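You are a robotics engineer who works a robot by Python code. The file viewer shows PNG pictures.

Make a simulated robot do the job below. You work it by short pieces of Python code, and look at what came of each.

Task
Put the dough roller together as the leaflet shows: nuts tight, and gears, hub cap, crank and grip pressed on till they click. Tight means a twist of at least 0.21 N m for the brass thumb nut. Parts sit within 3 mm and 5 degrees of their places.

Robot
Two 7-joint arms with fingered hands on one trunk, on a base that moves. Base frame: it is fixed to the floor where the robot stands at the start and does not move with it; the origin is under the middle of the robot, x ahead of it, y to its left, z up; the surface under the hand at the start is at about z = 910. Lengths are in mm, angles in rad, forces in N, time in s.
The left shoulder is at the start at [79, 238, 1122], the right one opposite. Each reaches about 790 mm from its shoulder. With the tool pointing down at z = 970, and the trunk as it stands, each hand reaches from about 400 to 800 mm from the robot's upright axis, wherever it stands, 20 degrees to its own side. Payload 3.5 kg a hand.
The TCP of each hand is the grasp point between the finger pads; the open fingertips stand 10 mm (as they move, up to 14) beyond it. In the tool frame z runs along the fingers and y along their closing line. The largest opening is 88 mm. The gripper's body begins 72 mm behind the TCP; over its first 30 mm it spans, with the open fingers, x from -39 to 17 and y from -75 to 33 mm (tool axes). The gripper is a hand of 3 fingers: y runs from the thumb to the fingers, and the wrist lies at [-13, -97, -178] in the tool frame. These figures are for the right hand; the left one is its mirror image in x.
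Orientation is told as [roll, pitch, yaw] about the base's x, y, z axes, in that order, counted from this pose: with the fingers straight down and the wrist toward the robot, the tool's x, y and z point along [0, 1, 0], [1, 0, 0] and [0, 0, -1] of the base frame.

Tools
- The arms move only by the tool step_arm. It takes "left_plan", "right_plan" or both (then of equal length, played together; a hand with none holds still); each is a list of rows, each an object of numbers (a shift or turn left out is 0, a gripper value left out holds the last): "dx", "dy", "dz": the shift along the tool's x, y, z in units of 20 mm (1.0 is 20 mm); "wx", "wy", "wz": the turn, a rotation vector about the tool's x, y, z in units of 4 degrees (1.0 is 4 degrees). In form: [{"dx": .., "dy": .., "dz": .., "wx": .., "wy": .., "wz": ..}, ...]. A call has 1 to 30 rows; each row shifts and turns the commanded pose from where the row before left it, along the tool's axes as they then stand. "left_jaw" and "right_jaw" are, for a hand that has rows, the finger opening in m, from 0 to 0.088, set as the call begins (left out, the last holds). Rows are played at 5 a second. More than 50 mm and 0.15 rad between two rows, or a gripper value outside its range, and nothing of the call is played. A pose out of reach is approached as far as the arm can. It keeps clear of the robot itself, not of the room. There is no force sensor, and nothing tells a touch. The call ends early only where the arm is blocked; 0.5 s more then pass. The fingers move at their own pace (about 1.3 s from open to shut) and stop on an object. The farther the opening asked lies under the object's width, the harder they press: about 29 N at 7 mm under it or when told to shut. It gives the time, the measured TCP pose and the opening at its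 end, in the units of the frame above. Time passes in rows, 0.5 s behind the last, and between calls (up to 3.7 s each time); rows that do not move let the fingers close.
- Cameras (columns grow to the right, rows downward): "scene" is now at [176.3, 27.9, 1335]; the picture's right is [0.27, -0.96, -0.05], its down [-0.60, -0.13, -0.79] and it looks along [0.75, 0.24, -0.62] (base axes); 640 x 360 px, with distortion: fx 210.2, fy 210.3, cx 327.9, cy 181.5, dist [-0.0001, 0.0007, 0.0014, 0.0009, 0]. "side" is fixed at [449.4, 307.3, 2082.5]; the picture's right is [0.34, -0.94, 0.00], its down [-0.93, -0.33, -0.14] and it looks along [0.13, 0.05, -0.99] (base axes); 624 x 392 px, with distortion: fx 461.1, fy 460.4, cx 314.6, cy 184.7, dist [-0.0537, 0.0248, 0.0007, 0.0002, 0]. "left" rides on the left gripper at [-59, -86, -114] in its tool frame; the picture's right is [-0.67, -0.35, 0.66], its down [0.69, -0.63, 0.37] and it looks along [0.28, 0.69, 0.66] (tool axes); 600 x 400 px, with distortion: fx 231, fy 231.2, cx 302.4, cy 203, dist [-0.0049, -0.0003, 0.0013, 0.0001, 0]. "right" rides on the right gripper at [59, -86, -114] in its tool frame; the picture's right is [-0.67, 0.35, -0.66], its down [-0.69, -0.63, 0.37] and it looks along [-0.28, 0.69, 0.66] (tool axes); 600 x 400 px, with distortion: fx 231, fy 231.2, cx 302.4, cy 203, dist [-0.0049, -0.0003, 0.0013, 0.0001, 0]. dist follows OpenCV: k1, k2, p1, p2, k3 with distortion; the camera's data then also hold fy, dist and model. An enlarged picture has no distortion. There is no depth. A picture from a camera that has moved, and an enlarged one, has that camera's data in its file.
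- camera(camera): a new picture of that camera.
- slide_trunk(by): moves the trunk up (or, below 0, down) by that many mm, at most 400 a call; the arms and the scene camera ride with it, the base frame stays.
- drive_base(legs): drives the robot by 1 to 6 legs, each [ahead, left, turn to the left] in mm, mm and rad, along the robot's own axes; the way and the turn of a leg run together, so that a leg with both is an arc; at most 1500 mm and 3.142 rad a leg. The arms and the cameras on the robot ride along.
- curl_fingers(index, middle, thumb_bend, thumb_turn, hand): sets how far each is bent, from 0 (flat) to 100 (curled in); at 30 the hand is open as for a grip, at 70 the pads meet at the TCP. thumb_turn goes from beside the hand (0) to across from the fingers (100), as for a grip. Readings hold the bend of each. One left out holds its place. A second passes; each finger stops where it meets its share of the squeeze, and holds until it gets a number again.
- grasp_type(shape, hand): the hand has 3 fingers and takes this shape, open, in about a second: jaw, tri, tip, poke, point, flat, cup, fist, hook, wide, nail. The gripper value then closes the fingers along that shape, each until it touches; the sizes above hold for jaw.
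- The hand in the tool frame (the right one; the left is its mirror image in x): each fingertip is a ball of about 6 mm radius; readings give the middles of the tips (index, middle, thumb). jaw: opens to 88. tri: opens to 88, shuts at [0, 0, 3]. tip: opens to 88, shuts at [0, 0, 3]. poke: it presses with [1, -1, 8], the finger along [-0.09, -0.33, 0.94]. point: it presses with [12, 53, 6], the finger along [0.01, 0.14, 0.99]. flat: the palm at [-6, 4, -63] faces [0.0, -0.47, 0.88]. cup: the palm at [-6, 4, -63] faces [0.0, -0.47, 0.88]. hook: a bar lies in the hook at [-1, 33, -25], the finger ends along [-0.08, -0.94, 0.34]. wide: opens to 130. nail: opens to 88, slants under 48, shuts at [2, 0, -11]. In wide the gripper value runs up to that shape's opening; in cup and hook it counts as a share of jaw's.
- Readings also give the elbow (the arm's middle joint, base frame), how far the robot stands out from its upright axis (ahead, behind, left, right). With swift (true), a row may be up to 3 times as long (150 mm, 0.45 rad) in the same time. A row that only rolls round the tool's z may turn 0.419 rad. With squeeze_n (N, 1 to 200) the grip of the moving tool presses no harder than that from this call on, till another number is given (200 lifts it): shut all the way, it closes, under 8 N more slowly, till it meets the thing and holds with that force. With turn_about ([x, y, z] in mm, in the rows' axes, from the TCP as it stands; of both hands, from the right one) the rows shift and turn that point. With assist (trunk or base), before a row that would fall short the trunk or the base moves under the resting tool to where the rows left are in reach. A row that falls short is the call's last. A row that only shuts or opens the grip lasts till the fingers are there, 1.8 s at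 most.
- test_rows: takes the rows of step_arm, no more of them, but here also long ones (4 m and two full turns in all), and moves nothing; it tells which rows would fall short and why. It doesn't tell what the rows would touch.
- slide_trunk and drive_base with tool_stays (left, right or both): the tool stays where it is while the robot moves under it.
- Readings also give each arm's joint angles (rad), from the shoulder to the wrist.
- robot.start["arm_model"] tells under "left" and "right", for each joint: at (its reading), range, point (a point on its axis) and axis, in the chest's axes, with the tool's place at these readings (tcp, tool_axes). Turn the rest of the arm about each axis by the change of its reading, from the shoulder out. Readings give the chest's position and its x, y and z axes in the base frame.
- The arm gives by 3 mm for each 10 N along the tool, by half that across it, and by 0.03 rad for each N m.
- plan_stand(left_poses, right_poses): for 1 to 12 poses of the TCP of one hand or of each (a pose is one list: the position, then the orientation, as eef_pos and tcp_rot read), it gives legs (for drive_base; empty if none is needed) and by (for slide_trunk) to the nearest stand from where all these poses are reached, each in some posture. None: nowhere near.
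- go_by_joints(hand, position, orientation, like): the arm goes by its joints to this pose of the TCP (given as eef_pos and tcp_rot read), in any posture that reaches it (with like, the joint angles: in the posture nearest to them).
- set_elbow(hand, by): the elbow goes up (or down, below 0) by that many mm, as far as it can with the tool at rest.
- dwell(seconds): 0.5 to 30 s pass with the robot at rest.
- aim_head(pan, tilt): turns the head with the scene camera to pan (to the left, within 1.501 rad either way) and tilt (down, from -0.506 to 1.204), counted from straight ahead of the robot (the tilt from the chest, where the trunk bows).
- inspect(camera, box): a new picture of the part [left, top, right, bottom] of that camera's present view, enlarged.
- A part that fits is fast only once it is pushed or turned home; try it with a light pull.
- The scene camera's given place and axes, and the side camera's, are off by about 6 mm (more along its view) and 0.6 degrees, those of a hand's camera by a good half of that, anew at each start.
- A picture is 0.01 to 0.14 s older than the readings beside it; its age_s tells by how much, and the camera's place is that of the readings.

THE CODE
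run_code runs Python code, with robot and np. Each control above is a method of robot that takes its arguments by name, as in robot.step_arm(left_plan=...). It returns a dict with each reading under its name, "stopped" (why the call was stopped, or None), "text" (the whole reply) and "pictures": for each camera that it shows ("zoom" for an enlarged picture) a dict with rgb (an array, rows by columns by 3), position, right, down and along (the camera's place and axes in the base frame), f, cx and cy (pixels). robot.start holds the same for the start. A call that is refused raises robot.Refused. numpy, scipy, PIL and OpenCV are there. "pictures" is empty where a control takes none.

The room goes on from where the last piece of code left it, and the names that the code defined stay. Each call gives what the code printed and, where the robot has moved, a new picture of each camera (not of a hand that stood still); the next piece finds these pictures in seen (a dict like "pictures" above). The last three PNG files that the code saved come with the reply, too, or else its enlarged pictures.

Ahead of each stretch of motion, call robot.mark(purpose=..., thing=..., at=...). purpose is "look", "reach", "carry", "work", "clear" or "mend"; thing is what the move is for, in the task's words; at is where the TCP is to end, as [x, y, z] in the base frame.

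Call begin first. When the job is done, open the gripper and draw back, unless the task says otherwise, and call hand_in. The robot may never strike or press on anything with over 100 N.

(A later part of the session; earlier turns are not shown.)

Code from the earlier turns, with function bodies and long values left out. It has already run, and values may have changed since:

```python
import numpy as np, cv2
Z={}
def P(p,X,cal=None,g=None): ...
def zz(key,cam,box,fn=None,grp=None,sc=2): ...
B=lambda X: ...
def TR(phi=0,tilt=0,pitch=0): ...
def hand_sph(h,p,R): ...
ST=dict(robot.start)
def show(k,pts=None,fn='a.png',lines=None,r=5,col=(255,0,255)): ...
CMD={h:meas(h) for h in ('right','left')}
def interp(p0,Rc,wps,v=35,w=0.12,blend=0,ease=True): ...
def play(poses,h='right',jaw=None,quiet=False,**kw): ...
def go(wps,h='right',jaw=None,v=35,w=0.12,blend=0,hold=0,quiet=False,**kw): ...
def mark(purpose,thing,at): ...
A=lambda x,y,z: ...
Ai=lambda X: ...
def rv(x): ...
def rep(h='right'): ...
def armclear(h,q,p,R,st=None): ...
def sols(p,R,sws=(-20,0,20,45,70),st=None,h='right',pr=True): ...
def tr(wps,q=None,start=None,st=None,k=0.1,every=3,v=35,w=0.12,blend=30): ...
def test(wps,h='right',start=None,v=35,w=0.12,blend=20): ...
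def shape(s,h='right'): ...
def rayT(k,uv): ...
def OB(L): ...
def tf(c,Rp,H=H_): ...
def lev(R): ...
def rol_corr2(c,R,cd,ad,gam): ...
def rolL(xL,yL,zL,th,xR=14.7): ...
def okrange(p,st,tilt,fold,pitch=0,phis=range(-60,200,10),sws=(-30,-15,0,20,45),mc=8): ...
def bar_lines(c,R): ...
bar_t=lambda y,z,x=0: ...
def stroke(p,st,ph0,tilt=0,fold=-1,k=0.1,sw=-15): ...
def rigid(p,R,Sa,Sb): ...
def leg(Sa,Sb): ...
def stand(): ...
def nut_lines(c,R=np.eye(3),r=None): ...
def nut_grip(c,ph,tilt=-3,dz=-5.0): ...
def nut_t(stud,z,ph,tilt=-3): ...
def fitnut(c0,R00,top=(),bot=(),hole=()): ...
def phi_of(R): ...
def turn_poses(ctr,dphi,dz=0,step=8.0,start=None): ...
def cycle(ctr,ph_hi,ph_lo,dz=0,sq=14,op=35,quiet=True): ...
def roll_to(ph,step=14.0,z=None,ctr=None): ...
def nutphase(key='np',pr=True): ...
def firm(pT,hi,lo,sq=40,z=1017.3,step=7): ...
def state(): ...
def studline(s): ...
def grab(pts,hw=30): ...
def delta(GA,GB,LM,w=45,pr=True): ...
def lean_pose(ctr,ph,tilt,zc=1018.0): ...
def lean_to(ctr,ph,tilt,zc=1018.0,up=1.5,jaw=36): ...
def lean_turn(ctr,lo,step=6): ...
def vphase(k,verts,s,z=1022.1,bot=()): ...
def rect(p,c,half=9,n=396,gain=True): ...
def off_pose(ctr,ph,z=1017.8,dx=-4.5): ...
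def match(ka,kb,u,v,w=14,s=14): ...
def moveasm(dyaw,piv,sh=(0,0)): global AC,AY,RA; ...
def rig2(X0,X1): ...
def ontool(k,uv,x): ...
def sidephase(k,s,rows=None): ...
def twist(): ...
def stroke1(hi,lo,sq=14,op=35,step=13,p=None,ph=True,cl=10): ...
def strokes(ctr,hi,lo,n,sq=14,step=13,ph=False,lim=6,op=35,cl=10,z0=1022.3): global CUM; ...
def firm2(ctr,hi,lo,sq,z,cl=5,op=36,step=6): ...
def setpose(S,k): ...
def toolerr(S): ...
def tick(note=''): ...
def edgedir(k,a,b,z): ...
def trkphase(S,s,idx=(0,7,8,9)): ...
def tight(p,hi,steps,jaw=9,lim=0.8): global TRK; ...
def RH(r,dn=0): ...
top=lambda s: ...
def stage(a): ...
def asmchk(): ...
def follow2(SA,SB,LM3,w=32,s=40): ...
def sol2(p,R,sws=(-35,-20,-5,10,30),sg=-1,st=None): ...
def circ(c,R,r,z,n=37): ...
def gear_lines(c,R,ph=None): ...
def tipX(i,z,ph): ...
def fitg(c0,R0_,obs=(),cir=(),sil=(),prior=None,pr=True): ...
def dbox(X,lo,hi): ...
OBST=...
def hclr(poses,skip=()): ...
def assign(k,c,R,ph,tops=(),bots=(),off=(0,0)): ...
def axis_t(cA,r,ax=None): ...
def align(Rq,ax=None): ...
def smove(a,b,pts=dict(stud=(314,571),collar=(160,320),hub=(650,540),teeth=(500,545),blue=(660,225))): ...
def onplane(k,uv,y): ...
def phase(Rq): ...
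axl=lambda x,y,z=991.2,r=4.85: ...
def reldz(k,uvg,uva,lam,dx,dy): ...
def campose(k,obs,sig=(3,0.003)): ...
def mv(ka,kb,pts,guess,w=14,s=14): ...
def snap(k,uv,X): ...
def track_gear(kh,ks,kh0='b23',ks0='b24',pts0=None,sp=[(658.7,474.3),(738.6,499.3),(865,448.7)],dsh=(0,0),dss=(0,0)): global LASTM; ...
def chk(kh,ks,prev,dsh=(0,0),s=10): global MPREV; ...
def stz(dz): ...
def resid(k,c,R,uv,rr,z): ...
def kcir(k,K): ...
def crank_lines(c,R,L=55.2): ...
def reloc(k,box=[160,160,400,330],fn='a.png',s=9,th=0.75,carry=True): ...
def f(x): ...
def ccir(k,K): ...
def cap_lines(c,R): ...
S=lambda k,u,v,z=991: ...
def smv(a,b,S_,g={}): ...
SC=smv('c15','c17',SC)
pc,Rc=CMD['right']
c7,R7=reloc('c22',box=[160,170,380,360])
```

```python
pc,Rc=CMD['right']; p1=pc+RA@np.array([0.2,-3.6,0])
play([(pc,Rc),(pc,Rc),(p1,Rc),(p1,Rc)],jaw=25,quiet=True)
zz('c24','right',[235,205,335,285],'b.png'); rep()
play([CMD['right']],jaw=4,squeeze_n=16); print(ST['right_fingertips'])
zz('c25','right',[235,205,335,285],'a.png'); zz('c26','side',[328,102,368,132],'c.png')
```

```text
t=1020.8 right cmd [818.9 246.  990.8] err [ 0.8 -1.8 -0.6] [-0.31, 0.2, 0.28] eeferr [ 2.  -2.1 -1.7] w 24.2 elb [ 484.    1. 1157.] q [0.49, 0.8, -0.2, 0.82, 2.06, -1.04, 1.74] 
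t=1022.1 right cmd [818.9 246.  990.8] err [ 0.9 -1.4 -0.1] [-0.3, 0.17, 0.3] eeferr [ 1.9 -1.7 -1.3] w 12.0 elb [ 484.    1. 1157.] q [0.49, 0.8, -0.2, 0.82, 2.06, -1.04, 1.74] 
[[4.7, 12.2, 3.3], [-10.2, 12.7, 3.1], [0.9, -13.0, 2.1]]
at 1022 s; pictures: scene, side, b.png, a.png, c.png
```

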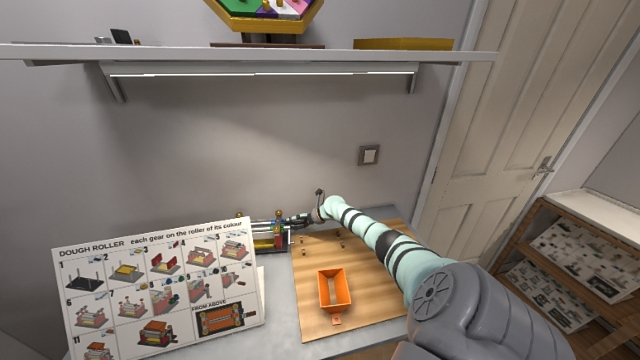

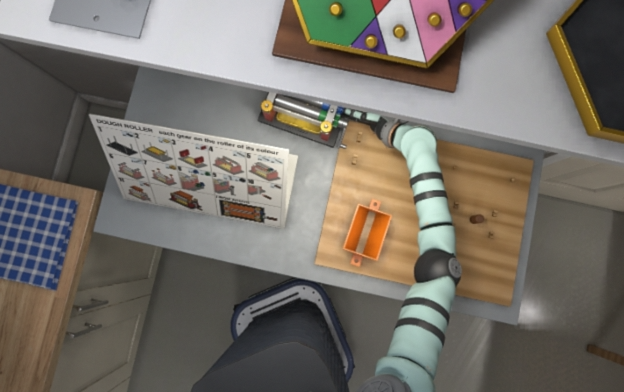

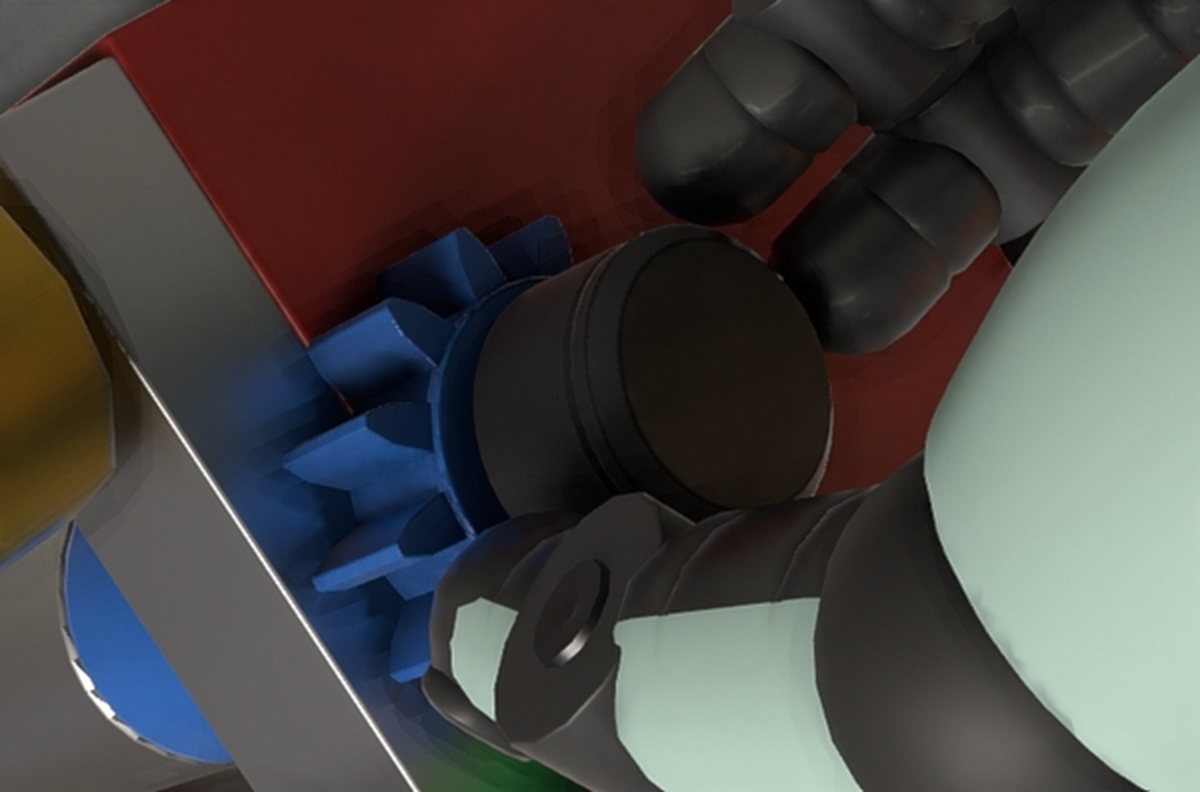

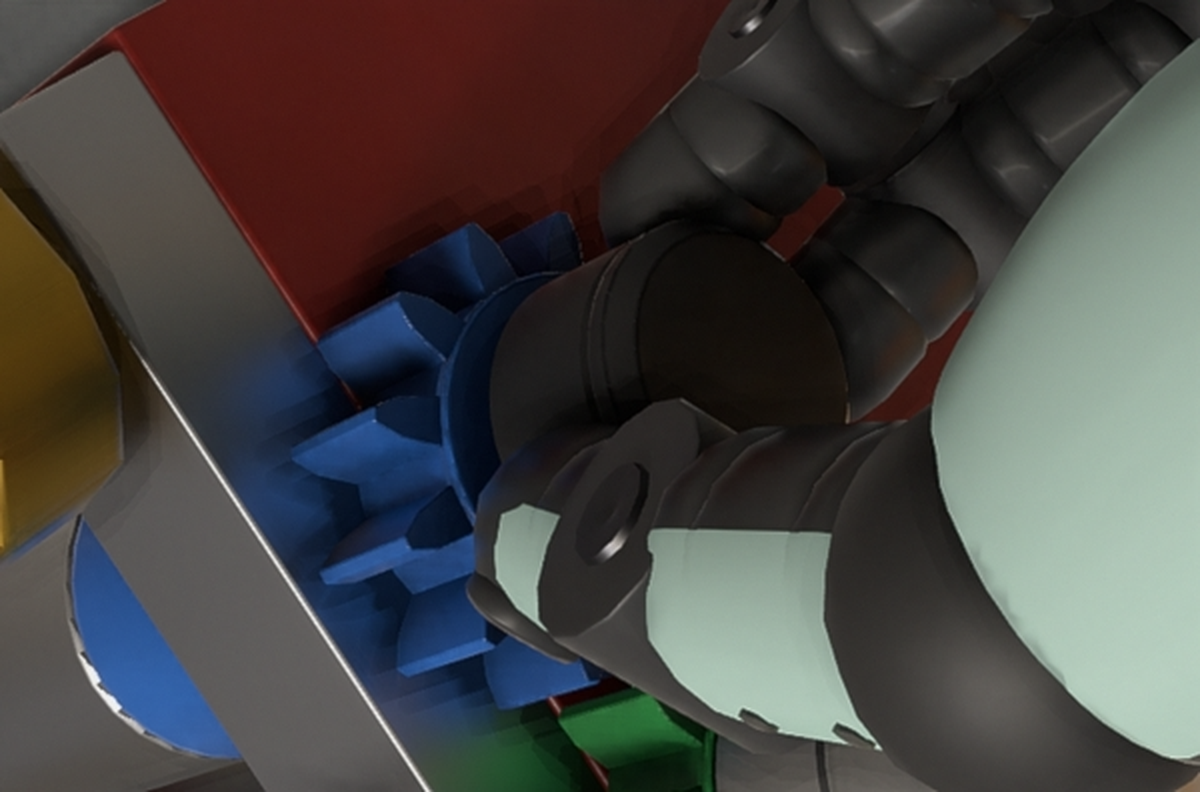

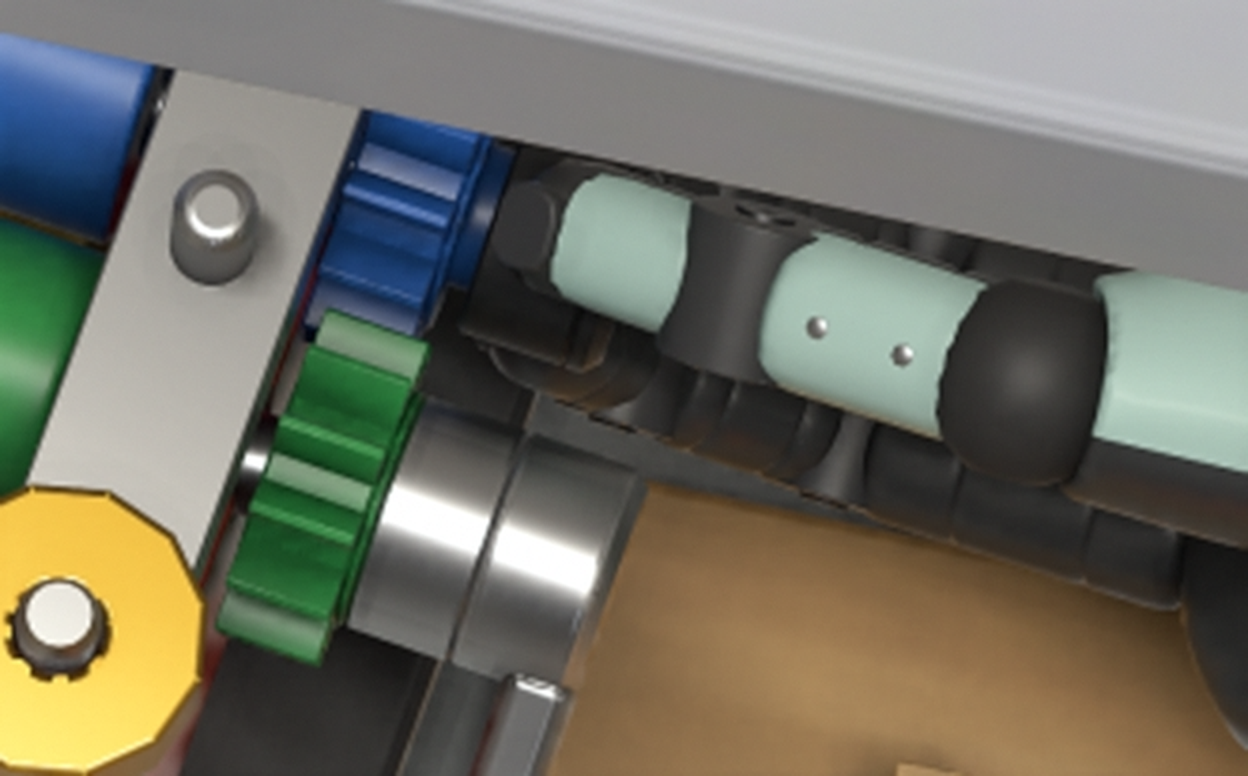

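```python
pc,Rc=CMD['right']; mark('work','hub cap',pc+RA[:,1]*4)
go([(pc+RA@np.array([-0.2,10.7,0]),Rc)],v=2.2)
zz('c27','right',[235,205,335,285],'a.png'); zz('c28','side',[328,102,368,132],'c.png')
SC=dict(stud=(58,612),pin=(214,210),bcollar=(130,150),btooth=(365,160),cap=(595,362),thumb=(817,327))
SC=smv('c26','c28',SC,dict(cap=(-22,-8),thumb=(-35,-12))); print(ST['right_fingertips'])
```

```text
t=1023.6 right cmd [820.1 256.6 990.8] err [ 1.3 -8.9 -1.7] [-0.35, 0.06, 0.16] eeferr [ 1.9 -8.6 -0.6] w 11.8 elb [ 486.    5. 1155.] q [0.51, 0.79, -0.21, 0.8, 2.05, -1.04, 1.74] 
{'stud': ([-0.04, -0.02], 0.92), 'pin': ([-0.06, 0.02], 0.99), 'bcollar': ([0.02, 0.01], 1.0), 'btooth': ([0.05, 0.02], 0.98), 'cap': ([0.24, 1.4], 0.87), 'thumb': ([0.33, 3.29], 0.98)}
[[3.8, 11.3, 2.7], [-9.7, 11.7, 2.3], [0.5, -14.2, 3.4]]
at 1024 s; pictures: scene, right, left, side, a.png, c.png
```

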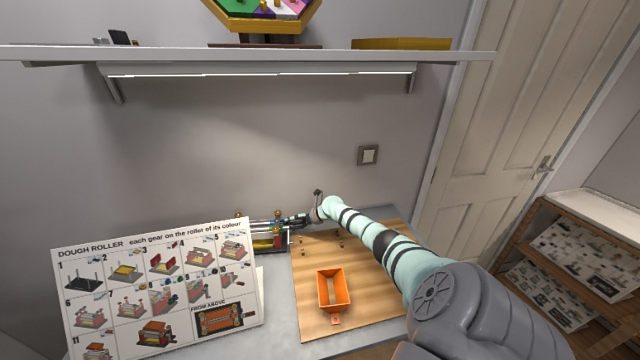

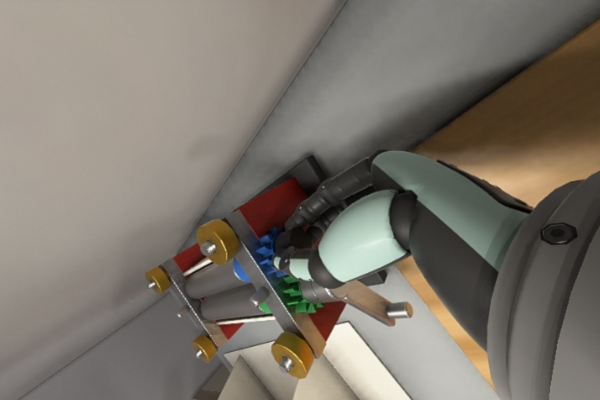

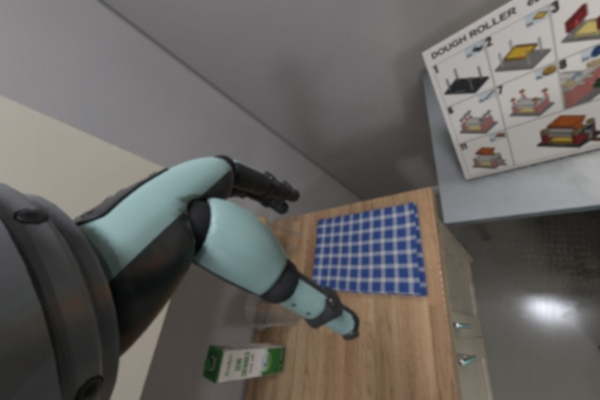

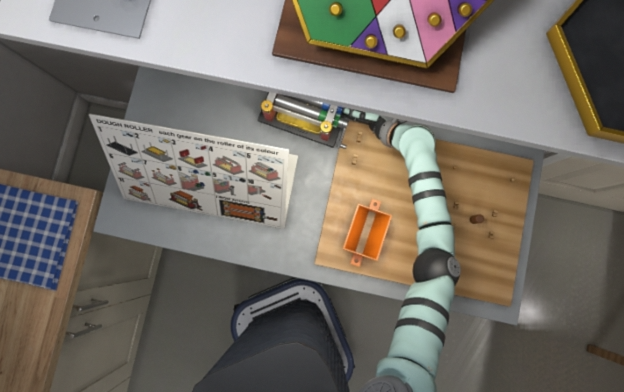

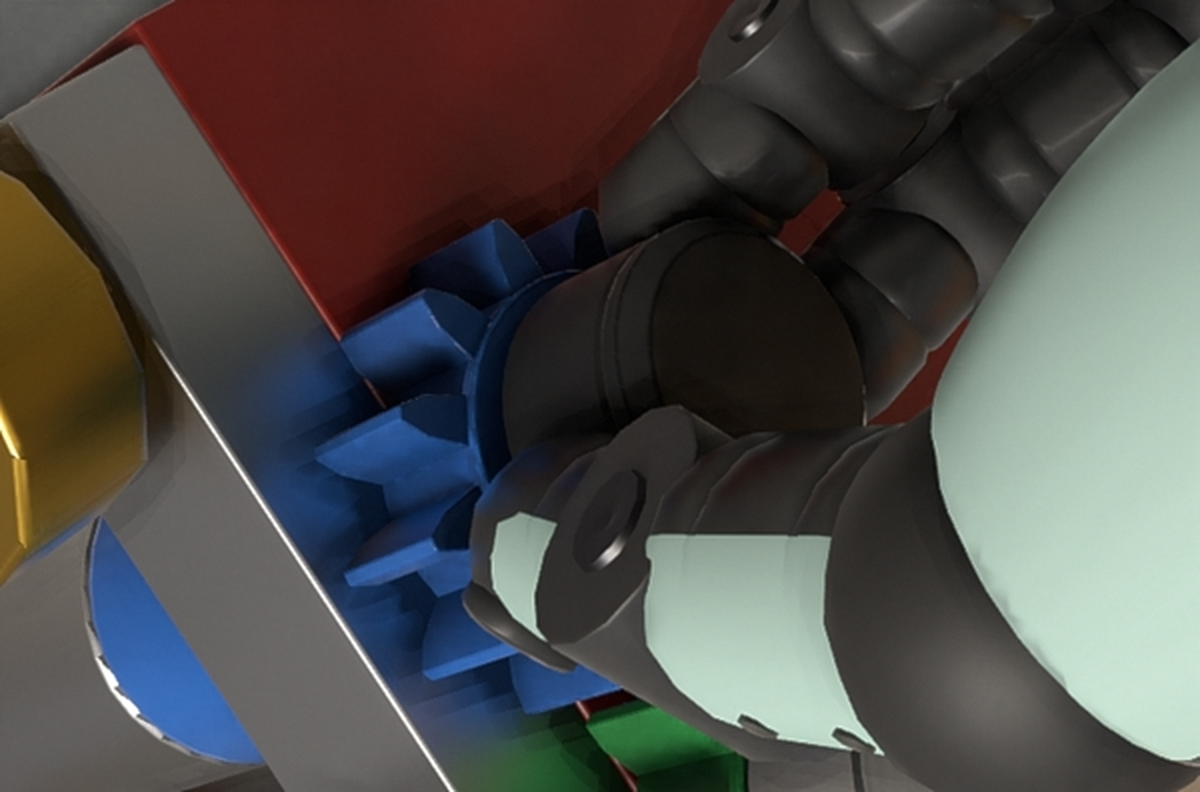

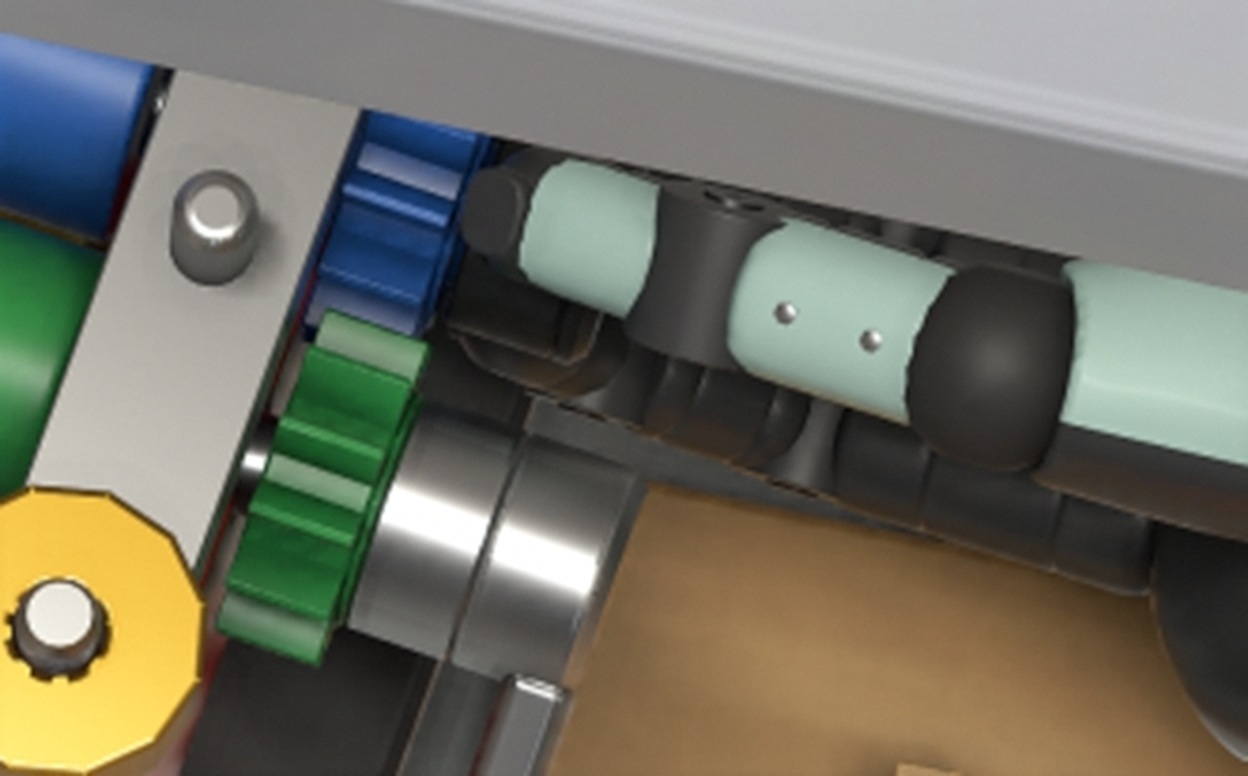

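```python
pc,Rc=CMD['right']
go([(pc+RA@np.array([-0.1,3.0,0]),Rc)],v=1.5)
zz('c29','right',[235,205,335,285],'a.png'); zz('c30','side',[328,102,368,132],'c.png')
SC['cap']=np.array([575,352.]); SC['capf']=np.array([452,325.])
SC=smv('c28','c30',SC); print(ST['right_fingertips'])
```

```text
t=1024.7 right cmd [820.4 259.6 990.8] err [ 3.6 -9.3 -1.3] [-0.31, 0.06, 0.13] eeferr [-0.3 -9.1 -0.4] w 13.4 elb [ 485.    7. 1156.] q [0.52, 0.79, -0.21, 0.79, 2.04, -1.04, 1.74] 
{'stud': ([-0.04, -0.01], 0.93), 'pin': ([-0.01, 0.01], 1.0), 'bcollar': ([0.01, 0.01], 1.0), 'btooth': ([-0.02, 0.01], 1.0), 'cap': ([-0.01, 0.98], 0.93), 'thumb': ([-0.25, 1.4], 0.97), 'capf': ([0.05, 0.16], 0.63)}
[[3.8, 11.3, 2.7], [-10.7, 11.0, 2.1], [0.2, -14.4, 1.8]]
at 1025 s; pictures: scene, side, a.png, c.png
```

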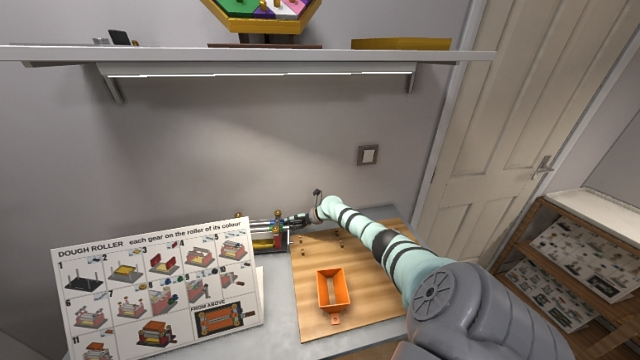

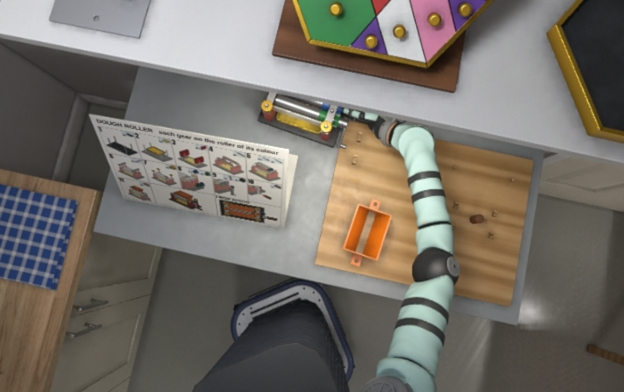

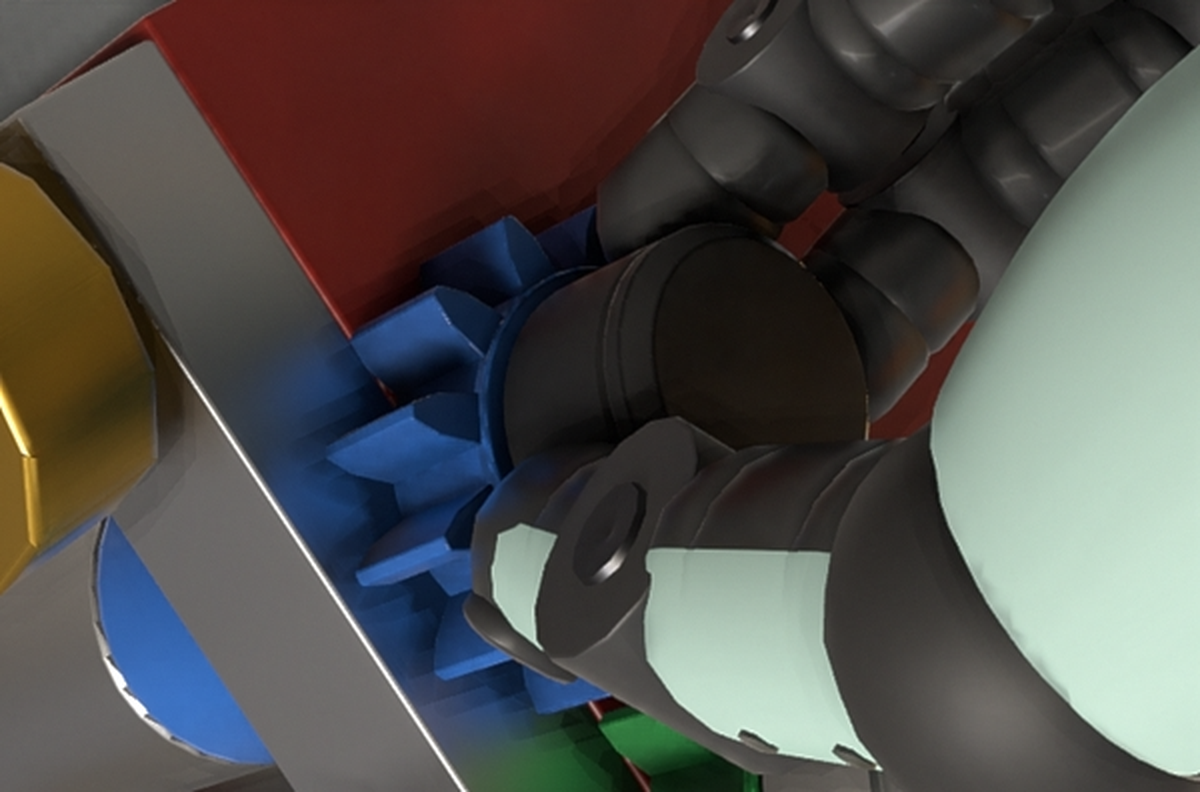

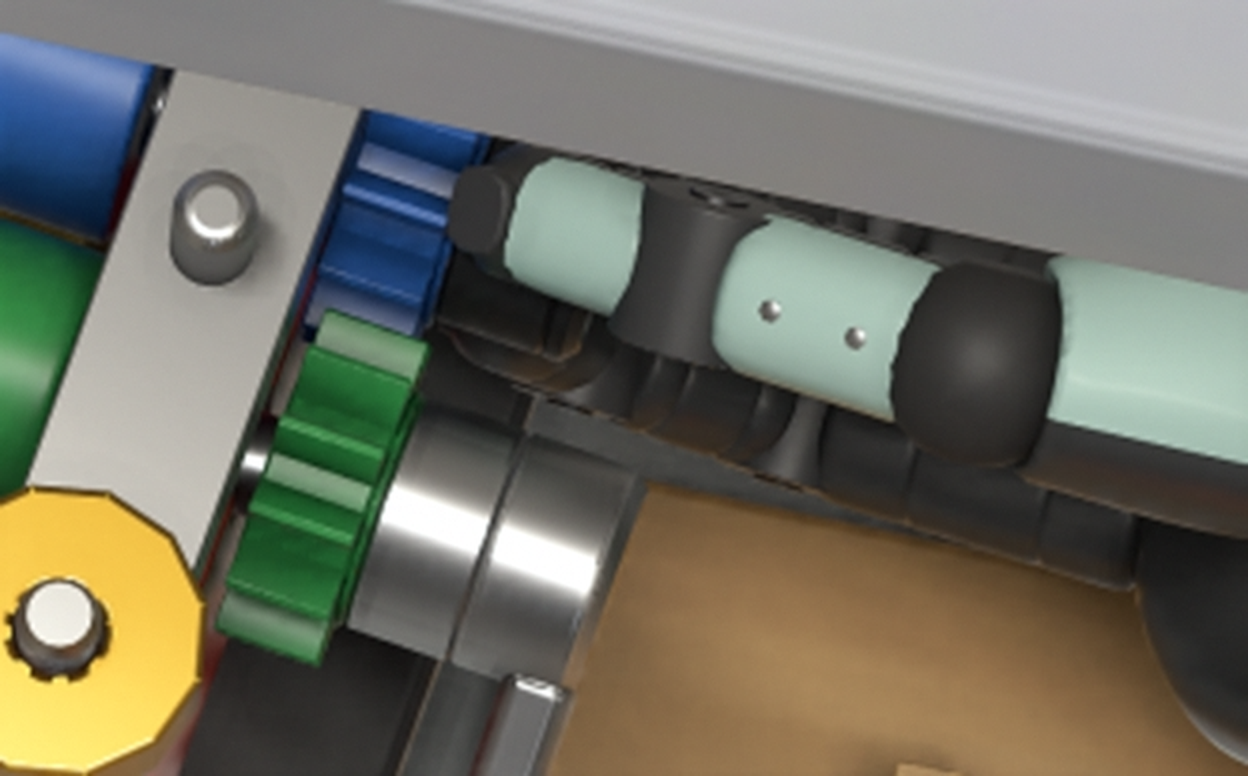

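```python
pc,Rc=CMD['right']
go([(pc+RA@np.array([0,-15.0,0]),Rc)],v=3.5)
zz('c31','right',[235,205,335,285],'a.png'); zz('c32','side',[328,102,368,132],'c.png')
SC2=smv('c30','c32',SC,dict(bcollar=(18,6),btooth=(18,6),cap=(20,7),capf=(20,7),thumb=(35,12))); print(ST['right_fingertips'])
```

```text
t=1026.3 right cmd [818.4 244.7 990.8] err [ 1.9  0.1 -0.9] [-0.21, 0.06, 0.38] eeferr [ 0.3  0.2 -0.3] w 13.1 elb [ 485.    5. 1155.] q [0.5, 0.8, -0.2, 0.81, 2.06, -1.05, 1.74] 
{'stud': ([-0.04, -0.03], 0.93), 'pin': ([0.06, -0.02], 0.99), 'bcollar': ([0.87, -0.09], 0.91), 'btooth': ([-0.5, -2.63], 0.66), 'cap': ([-0.19, -1.89], 0.93), 'thumb': ([-0.81, -4.08], 1.0), 'capf': ([-0.35, -1.69], 0.74)}
[[6.0, 11.4, 3.8], [-9.1, 11.6, 2.9], [0.2, -14.4, 1.8]]
at 1026 s; pictures: scene, right, left, side, a.png, c.png
```

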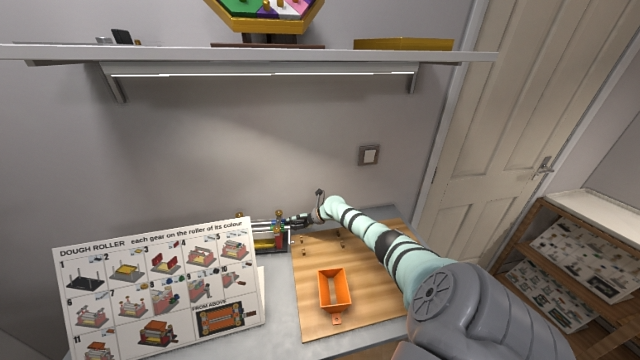

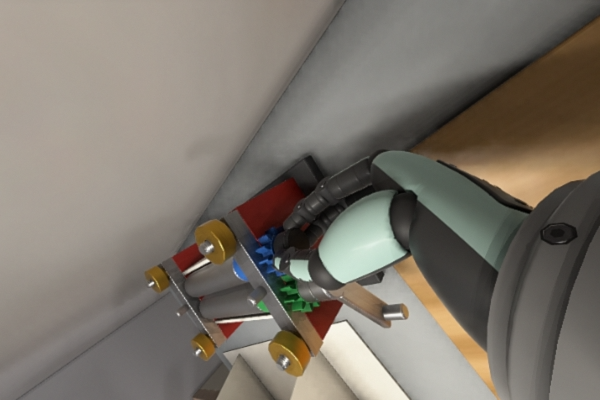

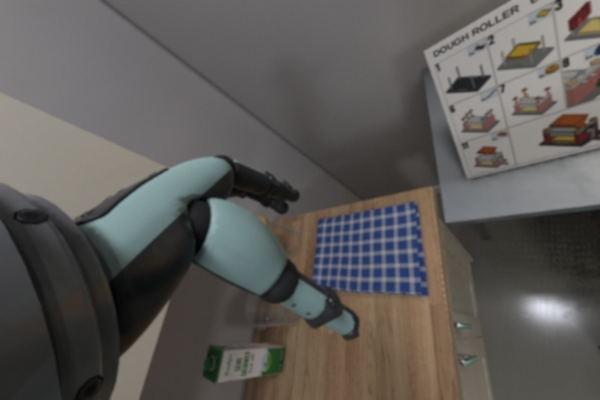

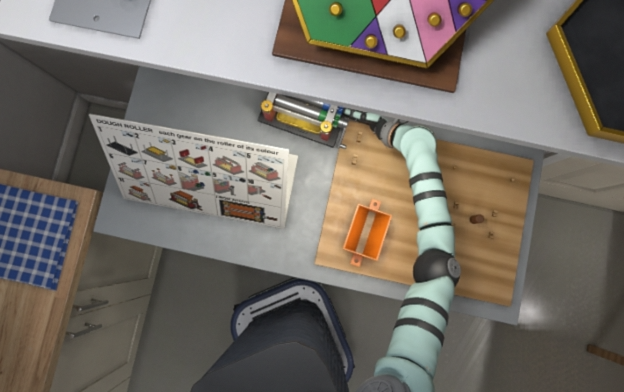

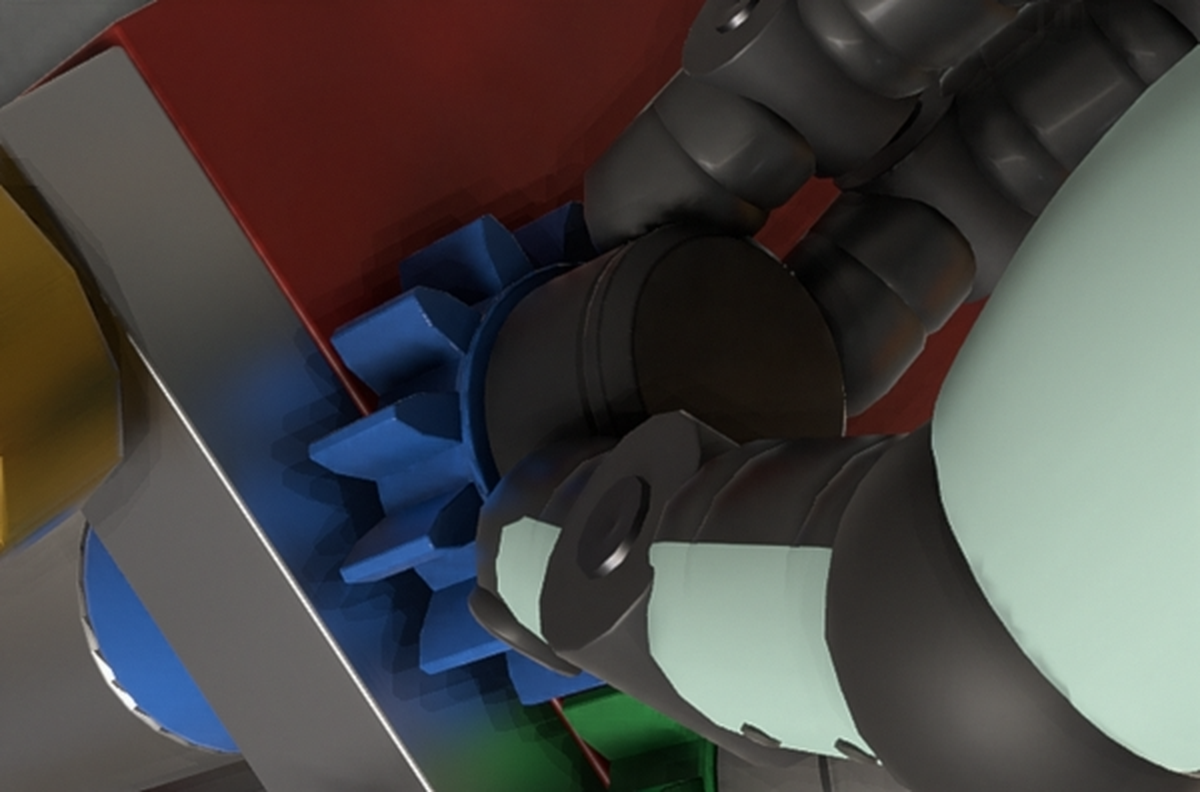

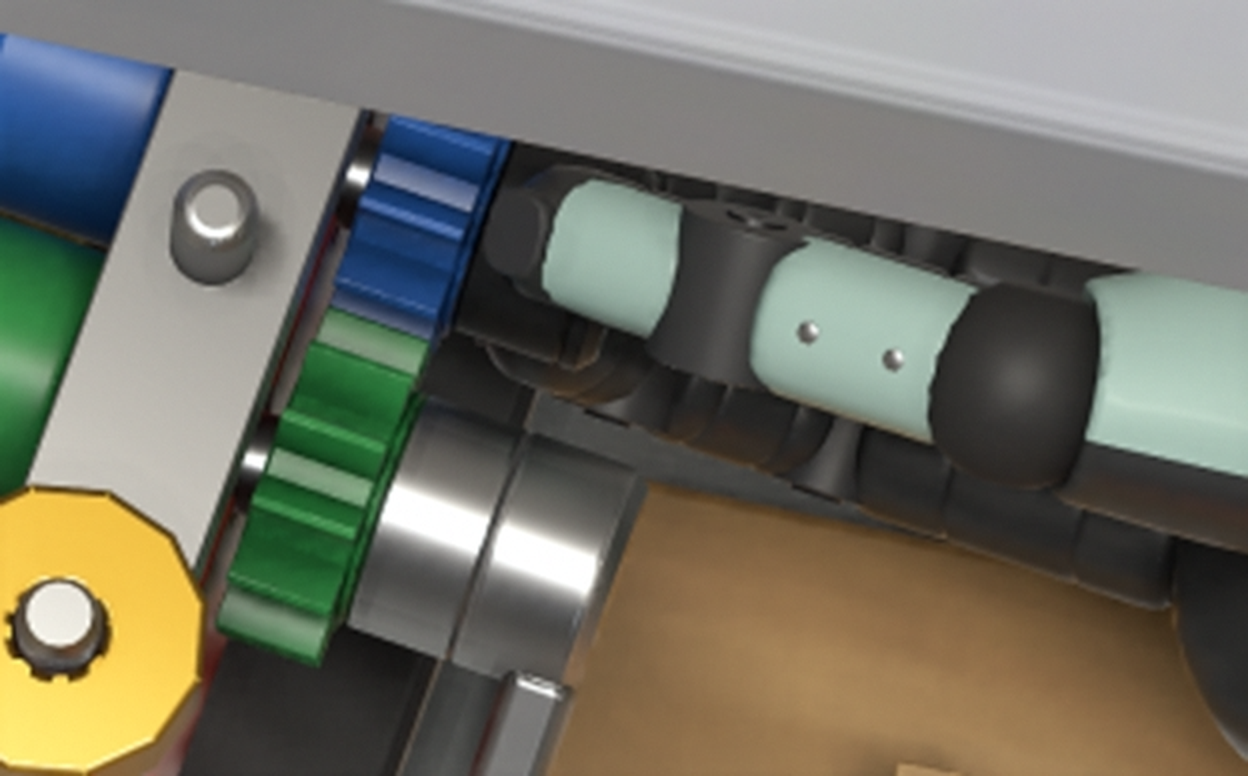

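```python
def tri(obs):
    M=np.zeros((3,3));b=np.zeros(3)
    for k,uv in obs:
        o,d=rayT(k,uv); d=d/np.linalg.norm(d); Q=np.eye(3)-np.outer(d,d); M+=Q; b+=Q@o
    X=np.linalg.solve(M,b); return X,[np.round(P(Z[k],B(X))-uv).tolist() for k,uv in obs]
X,res=tri([('c7',(1027,603)),('c3',(577,522))]); print(Ai(X),res); PIN=Ai(X)
print('crank angle below level',np.degrees(np.arctan2(991-PIN[2],-14.7-PIN[0])),np.hypot(991-PIN[2],-14.7-PIN[0]))
cg=np.array([633.4,-126,919.7])
def RG(r,dn): return RH(r)@rv([0,-dn,0]) if (RH(r)@rv([0,-dn,0]))[2,2]<0 else RH(r)@rv([0,dn,0])
OB2=dict(OBST); 
for r in (0,15,30,45):
    for dn in (15,25,35,45):
        R=RG(r,dn); c=A(PIN[0],-120-24,PIN[2]); p=c-R@np.array([-2,0,3]); X_,rr=hand_sph('right',p,R)
        cl={k:round((dbox(X_,*OBST[k])-rr).min()) for k in ('board','hopper','crad','crad1','crad2')}
        o=[(sw,q.round(2).tolist(),round(m,2),round(armclear('right',q,p,R))) for s_,sw,q,m in sols(p,R,sws=(-20,),pr=False) if s_==-1]
        print(r,dn,cl,o)
```

```text
[ -62.7 -134.6  965.6] [[-1.0, -0.0], [1.0, 1.0]]
crank angle below level 27.936198186563356 54.28437052947087
0 15 {'board': 26, 'hopper': -2, 'crad': 23, 'crad1': 25, 'crad2': 39} [(-20, [0.04, 0.83, -0.29, 1.33, -3.02, -0.22, -0.92], np.float64(-0.16), 16)]
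0 25 {'board': 42, 'hopper': 22, 'crad': 28, 'crad1': 29, 'crad2': 57} [(-20, [0.03, 0.88, -0.27, 1.44, 1.4, -0.1, 0.82], np.float64(1.07), 46)]
0 35 {'board': 47, 'hopper': 43, 'crad': 32, 'crad1': 32, 'crad2': 78} [(-20, [0.05, 0.92, -0.27, 1.53, 0.77, -0.33, 1.5], np.float64(0.98), 75)]
0 45 {'board': 51, 'hopper': 60, 'crad': 37, 'crad1': 35, 'crad2': 96} [(-20, [0.09, 0.95, -0.29, 1.59, 0.71, -0.57, 1.63], np.float64(0.92), 100)]
15 15 {'board': 26, 'hopper': 22, 'crad': 13, 'crad1': 27, 'crad2': 45} [(-20, [0.05, 0.87, -0.26, 1.37, 2.12, -0.23, 0.46], np.float64(0.74), 40)]
15 25 {'board': 32, 'hopper': 46, 'crad': 18, 'crad1': 31, 'crad2': 63} [(-20, [0.07, 0.91, -0.25, 1.43, 1.5, -0.37, 1.09], np.float64(1.08), 69)]
15 35 {'board': 37, 'hopper': 66, 'crad': 22, 'crad1': 36, 'crad2': 81} [(-20, [0.12, 0.95, -0.26, 1.47, 1.29, -0.56, 1.33], np.float64(1.04), 96)]
15 45 {'board': 41, 'hopper': 86, 'crad': 26, 'crad1': 40, 'crad2': 95} [(-20, [0.18, 0.98, -0.29, 1.5, 1.21, -0.76, 1.45], np.float64(1.02), 121)]
30 15 {'board': 16, 'hopper': 44, 'crad': 5, 'crad1': 21, 'crad2': 50} [(-20, [0.09, 0.9, -0.25, 1.35, 1.88, -0.45, 1.04], np.float64(0.99), 60)]
30 25 {'board': 21, 'hopper': 66, 'crad': 8, 'crad1': 26, 'crad2': 67} [(-20, [0.14, 0.94, -0.26, 1.36, 1.71, -0.62, 1.23], np.float64(1.15), 86)]
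30 35 {'board': 26, 'hopper': 88, 'crad': 12, 'crad1': 31, 'crad2': 79} [(-20, [0.21, 0.97, -0.28, 1.35, 1.64, -0.81, 1.32], np.float64(1.16), 110)]
30 45 {'board': 30, 'hopper': 107, 'crad': 15, 'crad1': 35, 'crad2': 90} [(-20, [0.3, 0.99, -0.32, 1.33, 1.6, -0.98, 1.38], np.float64(1.18), 132)]
45 15 {'board': 8, 'hopper': 62, 'crad': 1, 'crad1': 15, 'crad2': 54} [(-20, [0.16, 0.93, -0.26, 1.28, 1.95, -0.69, 1.31], np.float64(0.91), 74)]
45 25 {'board': 12, 'hopper': 85, 'crad': 1, 'crad1': 20, 'crad2': 64} [(-20, [0.24, 0.95, -0.28, 1.23, 1.93, -0.88, 1.35], np.float64(0.93), 95)]
45 35 {'board': 15, 'hopper': 108, 'crad': 3, 'crad1': 25, 'crad2': 74} [(-20, [0.33, 0.97, -0.33, 1.16, 1.93, -1.06, 1.37], np.float64(0.93), 115)]
45 45 {'board': 19, 'hopper': 116, 'crad': 4, 'crad1': 29, 'crad2': 83} [(-20, [0.44, 0.97, -0.39, 1.09, 1.92, -1.23, 1.37], np.float64(0.94), 125)]
at 1026 s; pictures: none, as the robot has not moved
```

```python
pc,Rc=CMD['right']; DN=28; SG=26
Rp_=RG(20,DN); print('bore dir in tool',Rp_.T@RA[:,1])
p1=pc+RA@np.array([0,-24,0.5])
for ph_ in (0,25,50):
    Rg=TR(ph_,-DN); pg=cg+[0,0,SG]-Rg@np.array([-2,0,3]); print(ph_,'bore dir',(Rg.T@[0,0,-1.]).round(2).tolist())
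    wp=[(p1,Rc),(pc+RA@np.array([-6,-50,22]),Rc),(pg+[8,14,70],Rg),(pg+[0,0,36],Rg)]
    q_=tr(wp+[(pg,Rg)],k=0.0,every=7)
    pp=A(PIN[0],-148-SG,PIN[2])-Rp_@np.array([-2,0,3])
    w2=[(pg+[2,4,55],Rg),(pp-RA[:,1]*20+[-4,0,26],Rp_),(pp,Rp_),(pp+RA[:,1]*30,Rp_)]
    tr(w2,q=q_,start=(pg,Rg),k=0.0,every=5)
```

```text
bore dir in tool [0.5 0.  0.9]
0 bore dir [0.47, 0.0, 0.88]
   0 [816. 228. 992.] [0.46, 0.82, -0.18, 0.84, 2.07, -1.05, 1.74] e 0.0 sw -34 elb [ 479.   -8. 1154.] clr 76
   7 [ 759.  108. 1014.] [0.24, 1.19, -0.22, 1.21, 1.98, -1.29, 1.7] e 0.0 sw -13 elb [ 458. -106. 1216.] clr 125
   14 [ 701.    2. 1016.] [-0.06, 1.5, -0.21, 1.61, 1.62, -1.28, 1.55] e 0.0 sw 8 elb [ 427. -161. 1293.] clr 168
   21 [ 644. -103. 1014.] [-0.76, 1.83, -0.01, 1.98, 0.83, -1.12, 1.76] e 0.0 sw 42 elb [ 406. -169. 1389.] clr 194
   24 [ 633. -123.  947.] [-0.5, 1.53, -0.28, 1.88, 0.62, -1.18, 1.65] e 0.0 sw 30 elb [ 380. -194. 1304.] clr 124
   maxerr 0.0 maxstep 0.16 minclr 76
   0 [ 634. -122.  965.] [-0.55, 1.6, -0.23, 1.92, 0.66, -1.17, 1.68] e 0.0 sw 33 elb [ 385. -192. 1325.] clr 142
   5 [ 662.  -36. 1000.] [-0.55, 1.73, -0.11, 1.9, 0.99, -0.82, 1.65] e 0.0 sw 33 elb [ 403. -177. 1362.] clr 199
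   10 [696.  69. 997.] [-0.22, 1.47, -0.23, 1.73, 1.35, -0.59, 1.42] e 0.0 sw 14 elb [ 407. -174. 1284.] clr 175
   15 [730. 175. 984.] [0.01, 1.08, -0.27, 1.48, 1.71, -0.43, 1.08] e 0.0 sw -9 elb [ 413. -125. 1176.] clr 99
   17 [738. 218. 969.] [0.14, 1.02, -0.38, 1.42, 1.54, -0.4, 1.22] e 0.0 sw -12 elb [ 431.  -95. 1161.] clr 84
   maxerr 0.0 maxstep 0.14 minclr 84
25 bore dir [0.47, 0.0, 0.88]
   0 [816. 228. 992.] [0.46, 0.82, -0.18, 0.84, 2.07, -1.05, 1.74] e 0.0 sw -34 elb [ 479.   -8. 1154.] clr 76
   7 [ 762.  116. 1014.] [0.23, 1.13, -0.15, 1.17, 2.01, -1.27, 1.53] e 0.0 sw -17 elb [ 456. -100. 1201.] clr 120
   14 [ 710.   20. 1015.] [-0.12, 1.37, -0.05, 1.54, 1.68, -1.19, 1.19] e 0.0 sw -1 elb [ 416. -163. 1260.] clr 156
   21 [ 658.  -77. 1017.] [-0.74, 1.39, 0.32, 1.92, 1.0, -0.97, 0.92] e 0.0 sw 11 elb [ 338. -213. 1299.] clr 210
   26 [ 632. -123.  947.] [-0.75, 1.15, 0.19, 1.86, 0.5, -0.77, 0.74] e 0.0 sw 9 elb [ 287. -217. 1242.] clr 124
   maxerr 0.0 maxstep 0.14 minclr 76
   0 [ 633. -122.  964.] [-0.79, 1.18, 0.24, 1.9, 0.55, -0.79, 0.75] e 0.0 sw 10 elb [ 288. -220. 1255.] clr 141
   5 [ 657.  -48. 1000.] [-0.7, 1.35, 0.26, 1.89, 1.03, -0.8, 0.9] e 0.0 sw 10 elb [ 336. -212. 1284.] clr 192
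   10 [688.  46. 998.] [-0.37, 1.3, 0.05, 1.73, 1.4, -0.73, 1.0] e 0.0 sw 2 elb [ 373. -186. 1245.] clr 176
   15 [718. 139. 995.] [-0.11, 1.07, -0.05, 1.57, 1.59, -0.65, 1.1] e 0.0 sw -14 elb [ 391. -142. 1175.] clr 129
   19 [738. 218. 969.] [0.09, 0.88, -0.17, 1.42, 1.48, -0.58, 1.19] e 0.0 sw -25 elb [ 412.  -82. 1130.] clr 84
   maxerr 0.0 maxstep 0.12 minclr 84
50 bore dir [0.47, 0.0, 0.88]
   0 [816. 228. 992.] [0.46, 0.82, -0.18, 0.84, 2.07, -1.06, 1.74] e 0.0 sw -34 elb [ 479.   -8. 1154.] clr 76
   7 [ 766.  122. 1014.] [0.23, 1.07, -0.09, 1.1, 2.05, -1.26, 1.36] e 0.0 sw -22 elb [ 454.  -91. 1187.] clr 114
   14 [ 717.   34. 1015.] [-0.09, 1.22, 0.08, 1.42, 1.83, -1.22, 0.83] e 0.0 sw -12 elb [ 410. -153. 1220.] clr 145
   21 [ 669.  -55. 1017.] [-0.57, 1.16, 0.42, 1.77, 1.46, -1.01, 0.2] e 0.0 sw -8 elb [ 323. -204. 1232.] clr 205
   28 [ 631. -124.  947.] [-0.72, 0.89, 0.43, 1.75, 1.28, -0.63, -0.63] e 0.0 sw -7 elb [ 242. -203. 1191.] clr 124
   maxerr 0.0 maxstep 0.17 minclr 76
   0 [ 632. -123.  965.] [-0.75, 0.92, 0.46, 1.79, 1.29, -0.66, -0.59] e 0.0 sw -7 elb [ 242. -207. 1200.] clr 142
   5 [ 655.  -52. 1001.] [-0.62, 1.04, 0.45, 1.81, 1.44, -0.88, -0.01] e 0.0 sw -11 elb [ 292. -204. 1209.] clr 185
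   10 [684.  35. 998.] [-0.36, 1.04, 0.28, 1.68, 1.57, -0.92, 0.48] e 0.0 sw -17 elb [ 342. -175. 1183.] clr 169
   15 [712. 122. 996.] [-0.14, 0.93, 0.14, 1.57, 1.6, -0.86, 0.91] e 0.0 sw -26 elb [ 371. -131. 1144.] clr 133
   20 [738. 218. 969.] [0.08, 0.74, 0.01, 1.42, 1.42, -0.75, 1.16] e 0.0 sw -38 elb [ 395.  -62. 1103.] clr 84
   maxerr 0.0 maxstep 0.13 minclr 84
at 1026 s; pictures: none, as the robot has not moved
```

```python
phg=25; Rg=TR(phg,-DN); pg=cg+[0,0,SG]-Rg@np.array([-2,0,3])
pr=pc+RA@np.array([0,1.5,0])
wp=[(pc+RA@np.array([-6,-52,22]),Rc),(pg+[8,14,72],Rg),(pg+[-2,2.5,38],Rg)]
test([(p1,Rc)]+wp); hclr(interp(p1,Rc,wp,v=35,w=0.12,blend=18))
mark('clear','hub cap',p1)
play([(pr,Rc)]*3+[(pc+RA@np.array([0,-6,0]),Rc),(pc+RA@np.array([0,-15,0]),Rc),(p1,Rc)],jaw=32,quiet=True)
mark('reach','grip',pg)
go(wp,blend=18,jaw=37)
def grip_lines(c,R): return [circ(c,R,10.5,0),circ(c,R,10.5,14),circ(c,R,10.5,43.2),circ(c,R,9,44.7)]
zz('r0','right',[200,190,340,300]); show('r0',None,'a.png',grip_lines(cg,np.eye(3)))
zz('r1','side',[450,198,500,238]); show('r1',None,'b.png',grip_lines(cg,np.eye(3)))
zz('r2','side',[315,100,385,170],'c.png'); asmchk()
```

```text
26 rows: every row is in reach | hand clr 76
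    k 0.0 e0.00 st0.13 c76 [-0.9, 1.2, 0.3, 2.0, 0.6, -0.8, 0.7]
    k 0.1 e0.00 st0.11 c76 [-0.8, 1.0, 0.4, 2.0, 0.7, -0.9, 0.5]
    k 0.3 e0.00 st0.14 c76 [-0.6, 0.8, 0.5, 2.0, 0.8, -1.1, 0.3]
{'board': 30, 'table': 40, 'hopper': 123, 'grip': 30, 'crad': 24, 'crad2': 49, 'crad1': 71, 'karm': 25, 'asm': 65, 'plate': 66, 'wall': 81}
t=1033.5 right cmd [ 630.1 -120.6  985.4] err [ 3.5 -2.5 -1.6] [-0.29, -0.11, 0.26] eeferr [ 1.4 -3.3 -1.4] w 36.9 elb [ 282. -223. 1266.] q [-0.85, 1.18, 0.32, 1.95, 0.61, -0.82, 0.71] 
   asm px [[-0.1, -0.1], [0.3, -0.2], [-0.2, -0.4]]
at 1033 s; pictures: scene, right, side, a.png, b.png, c.png
```

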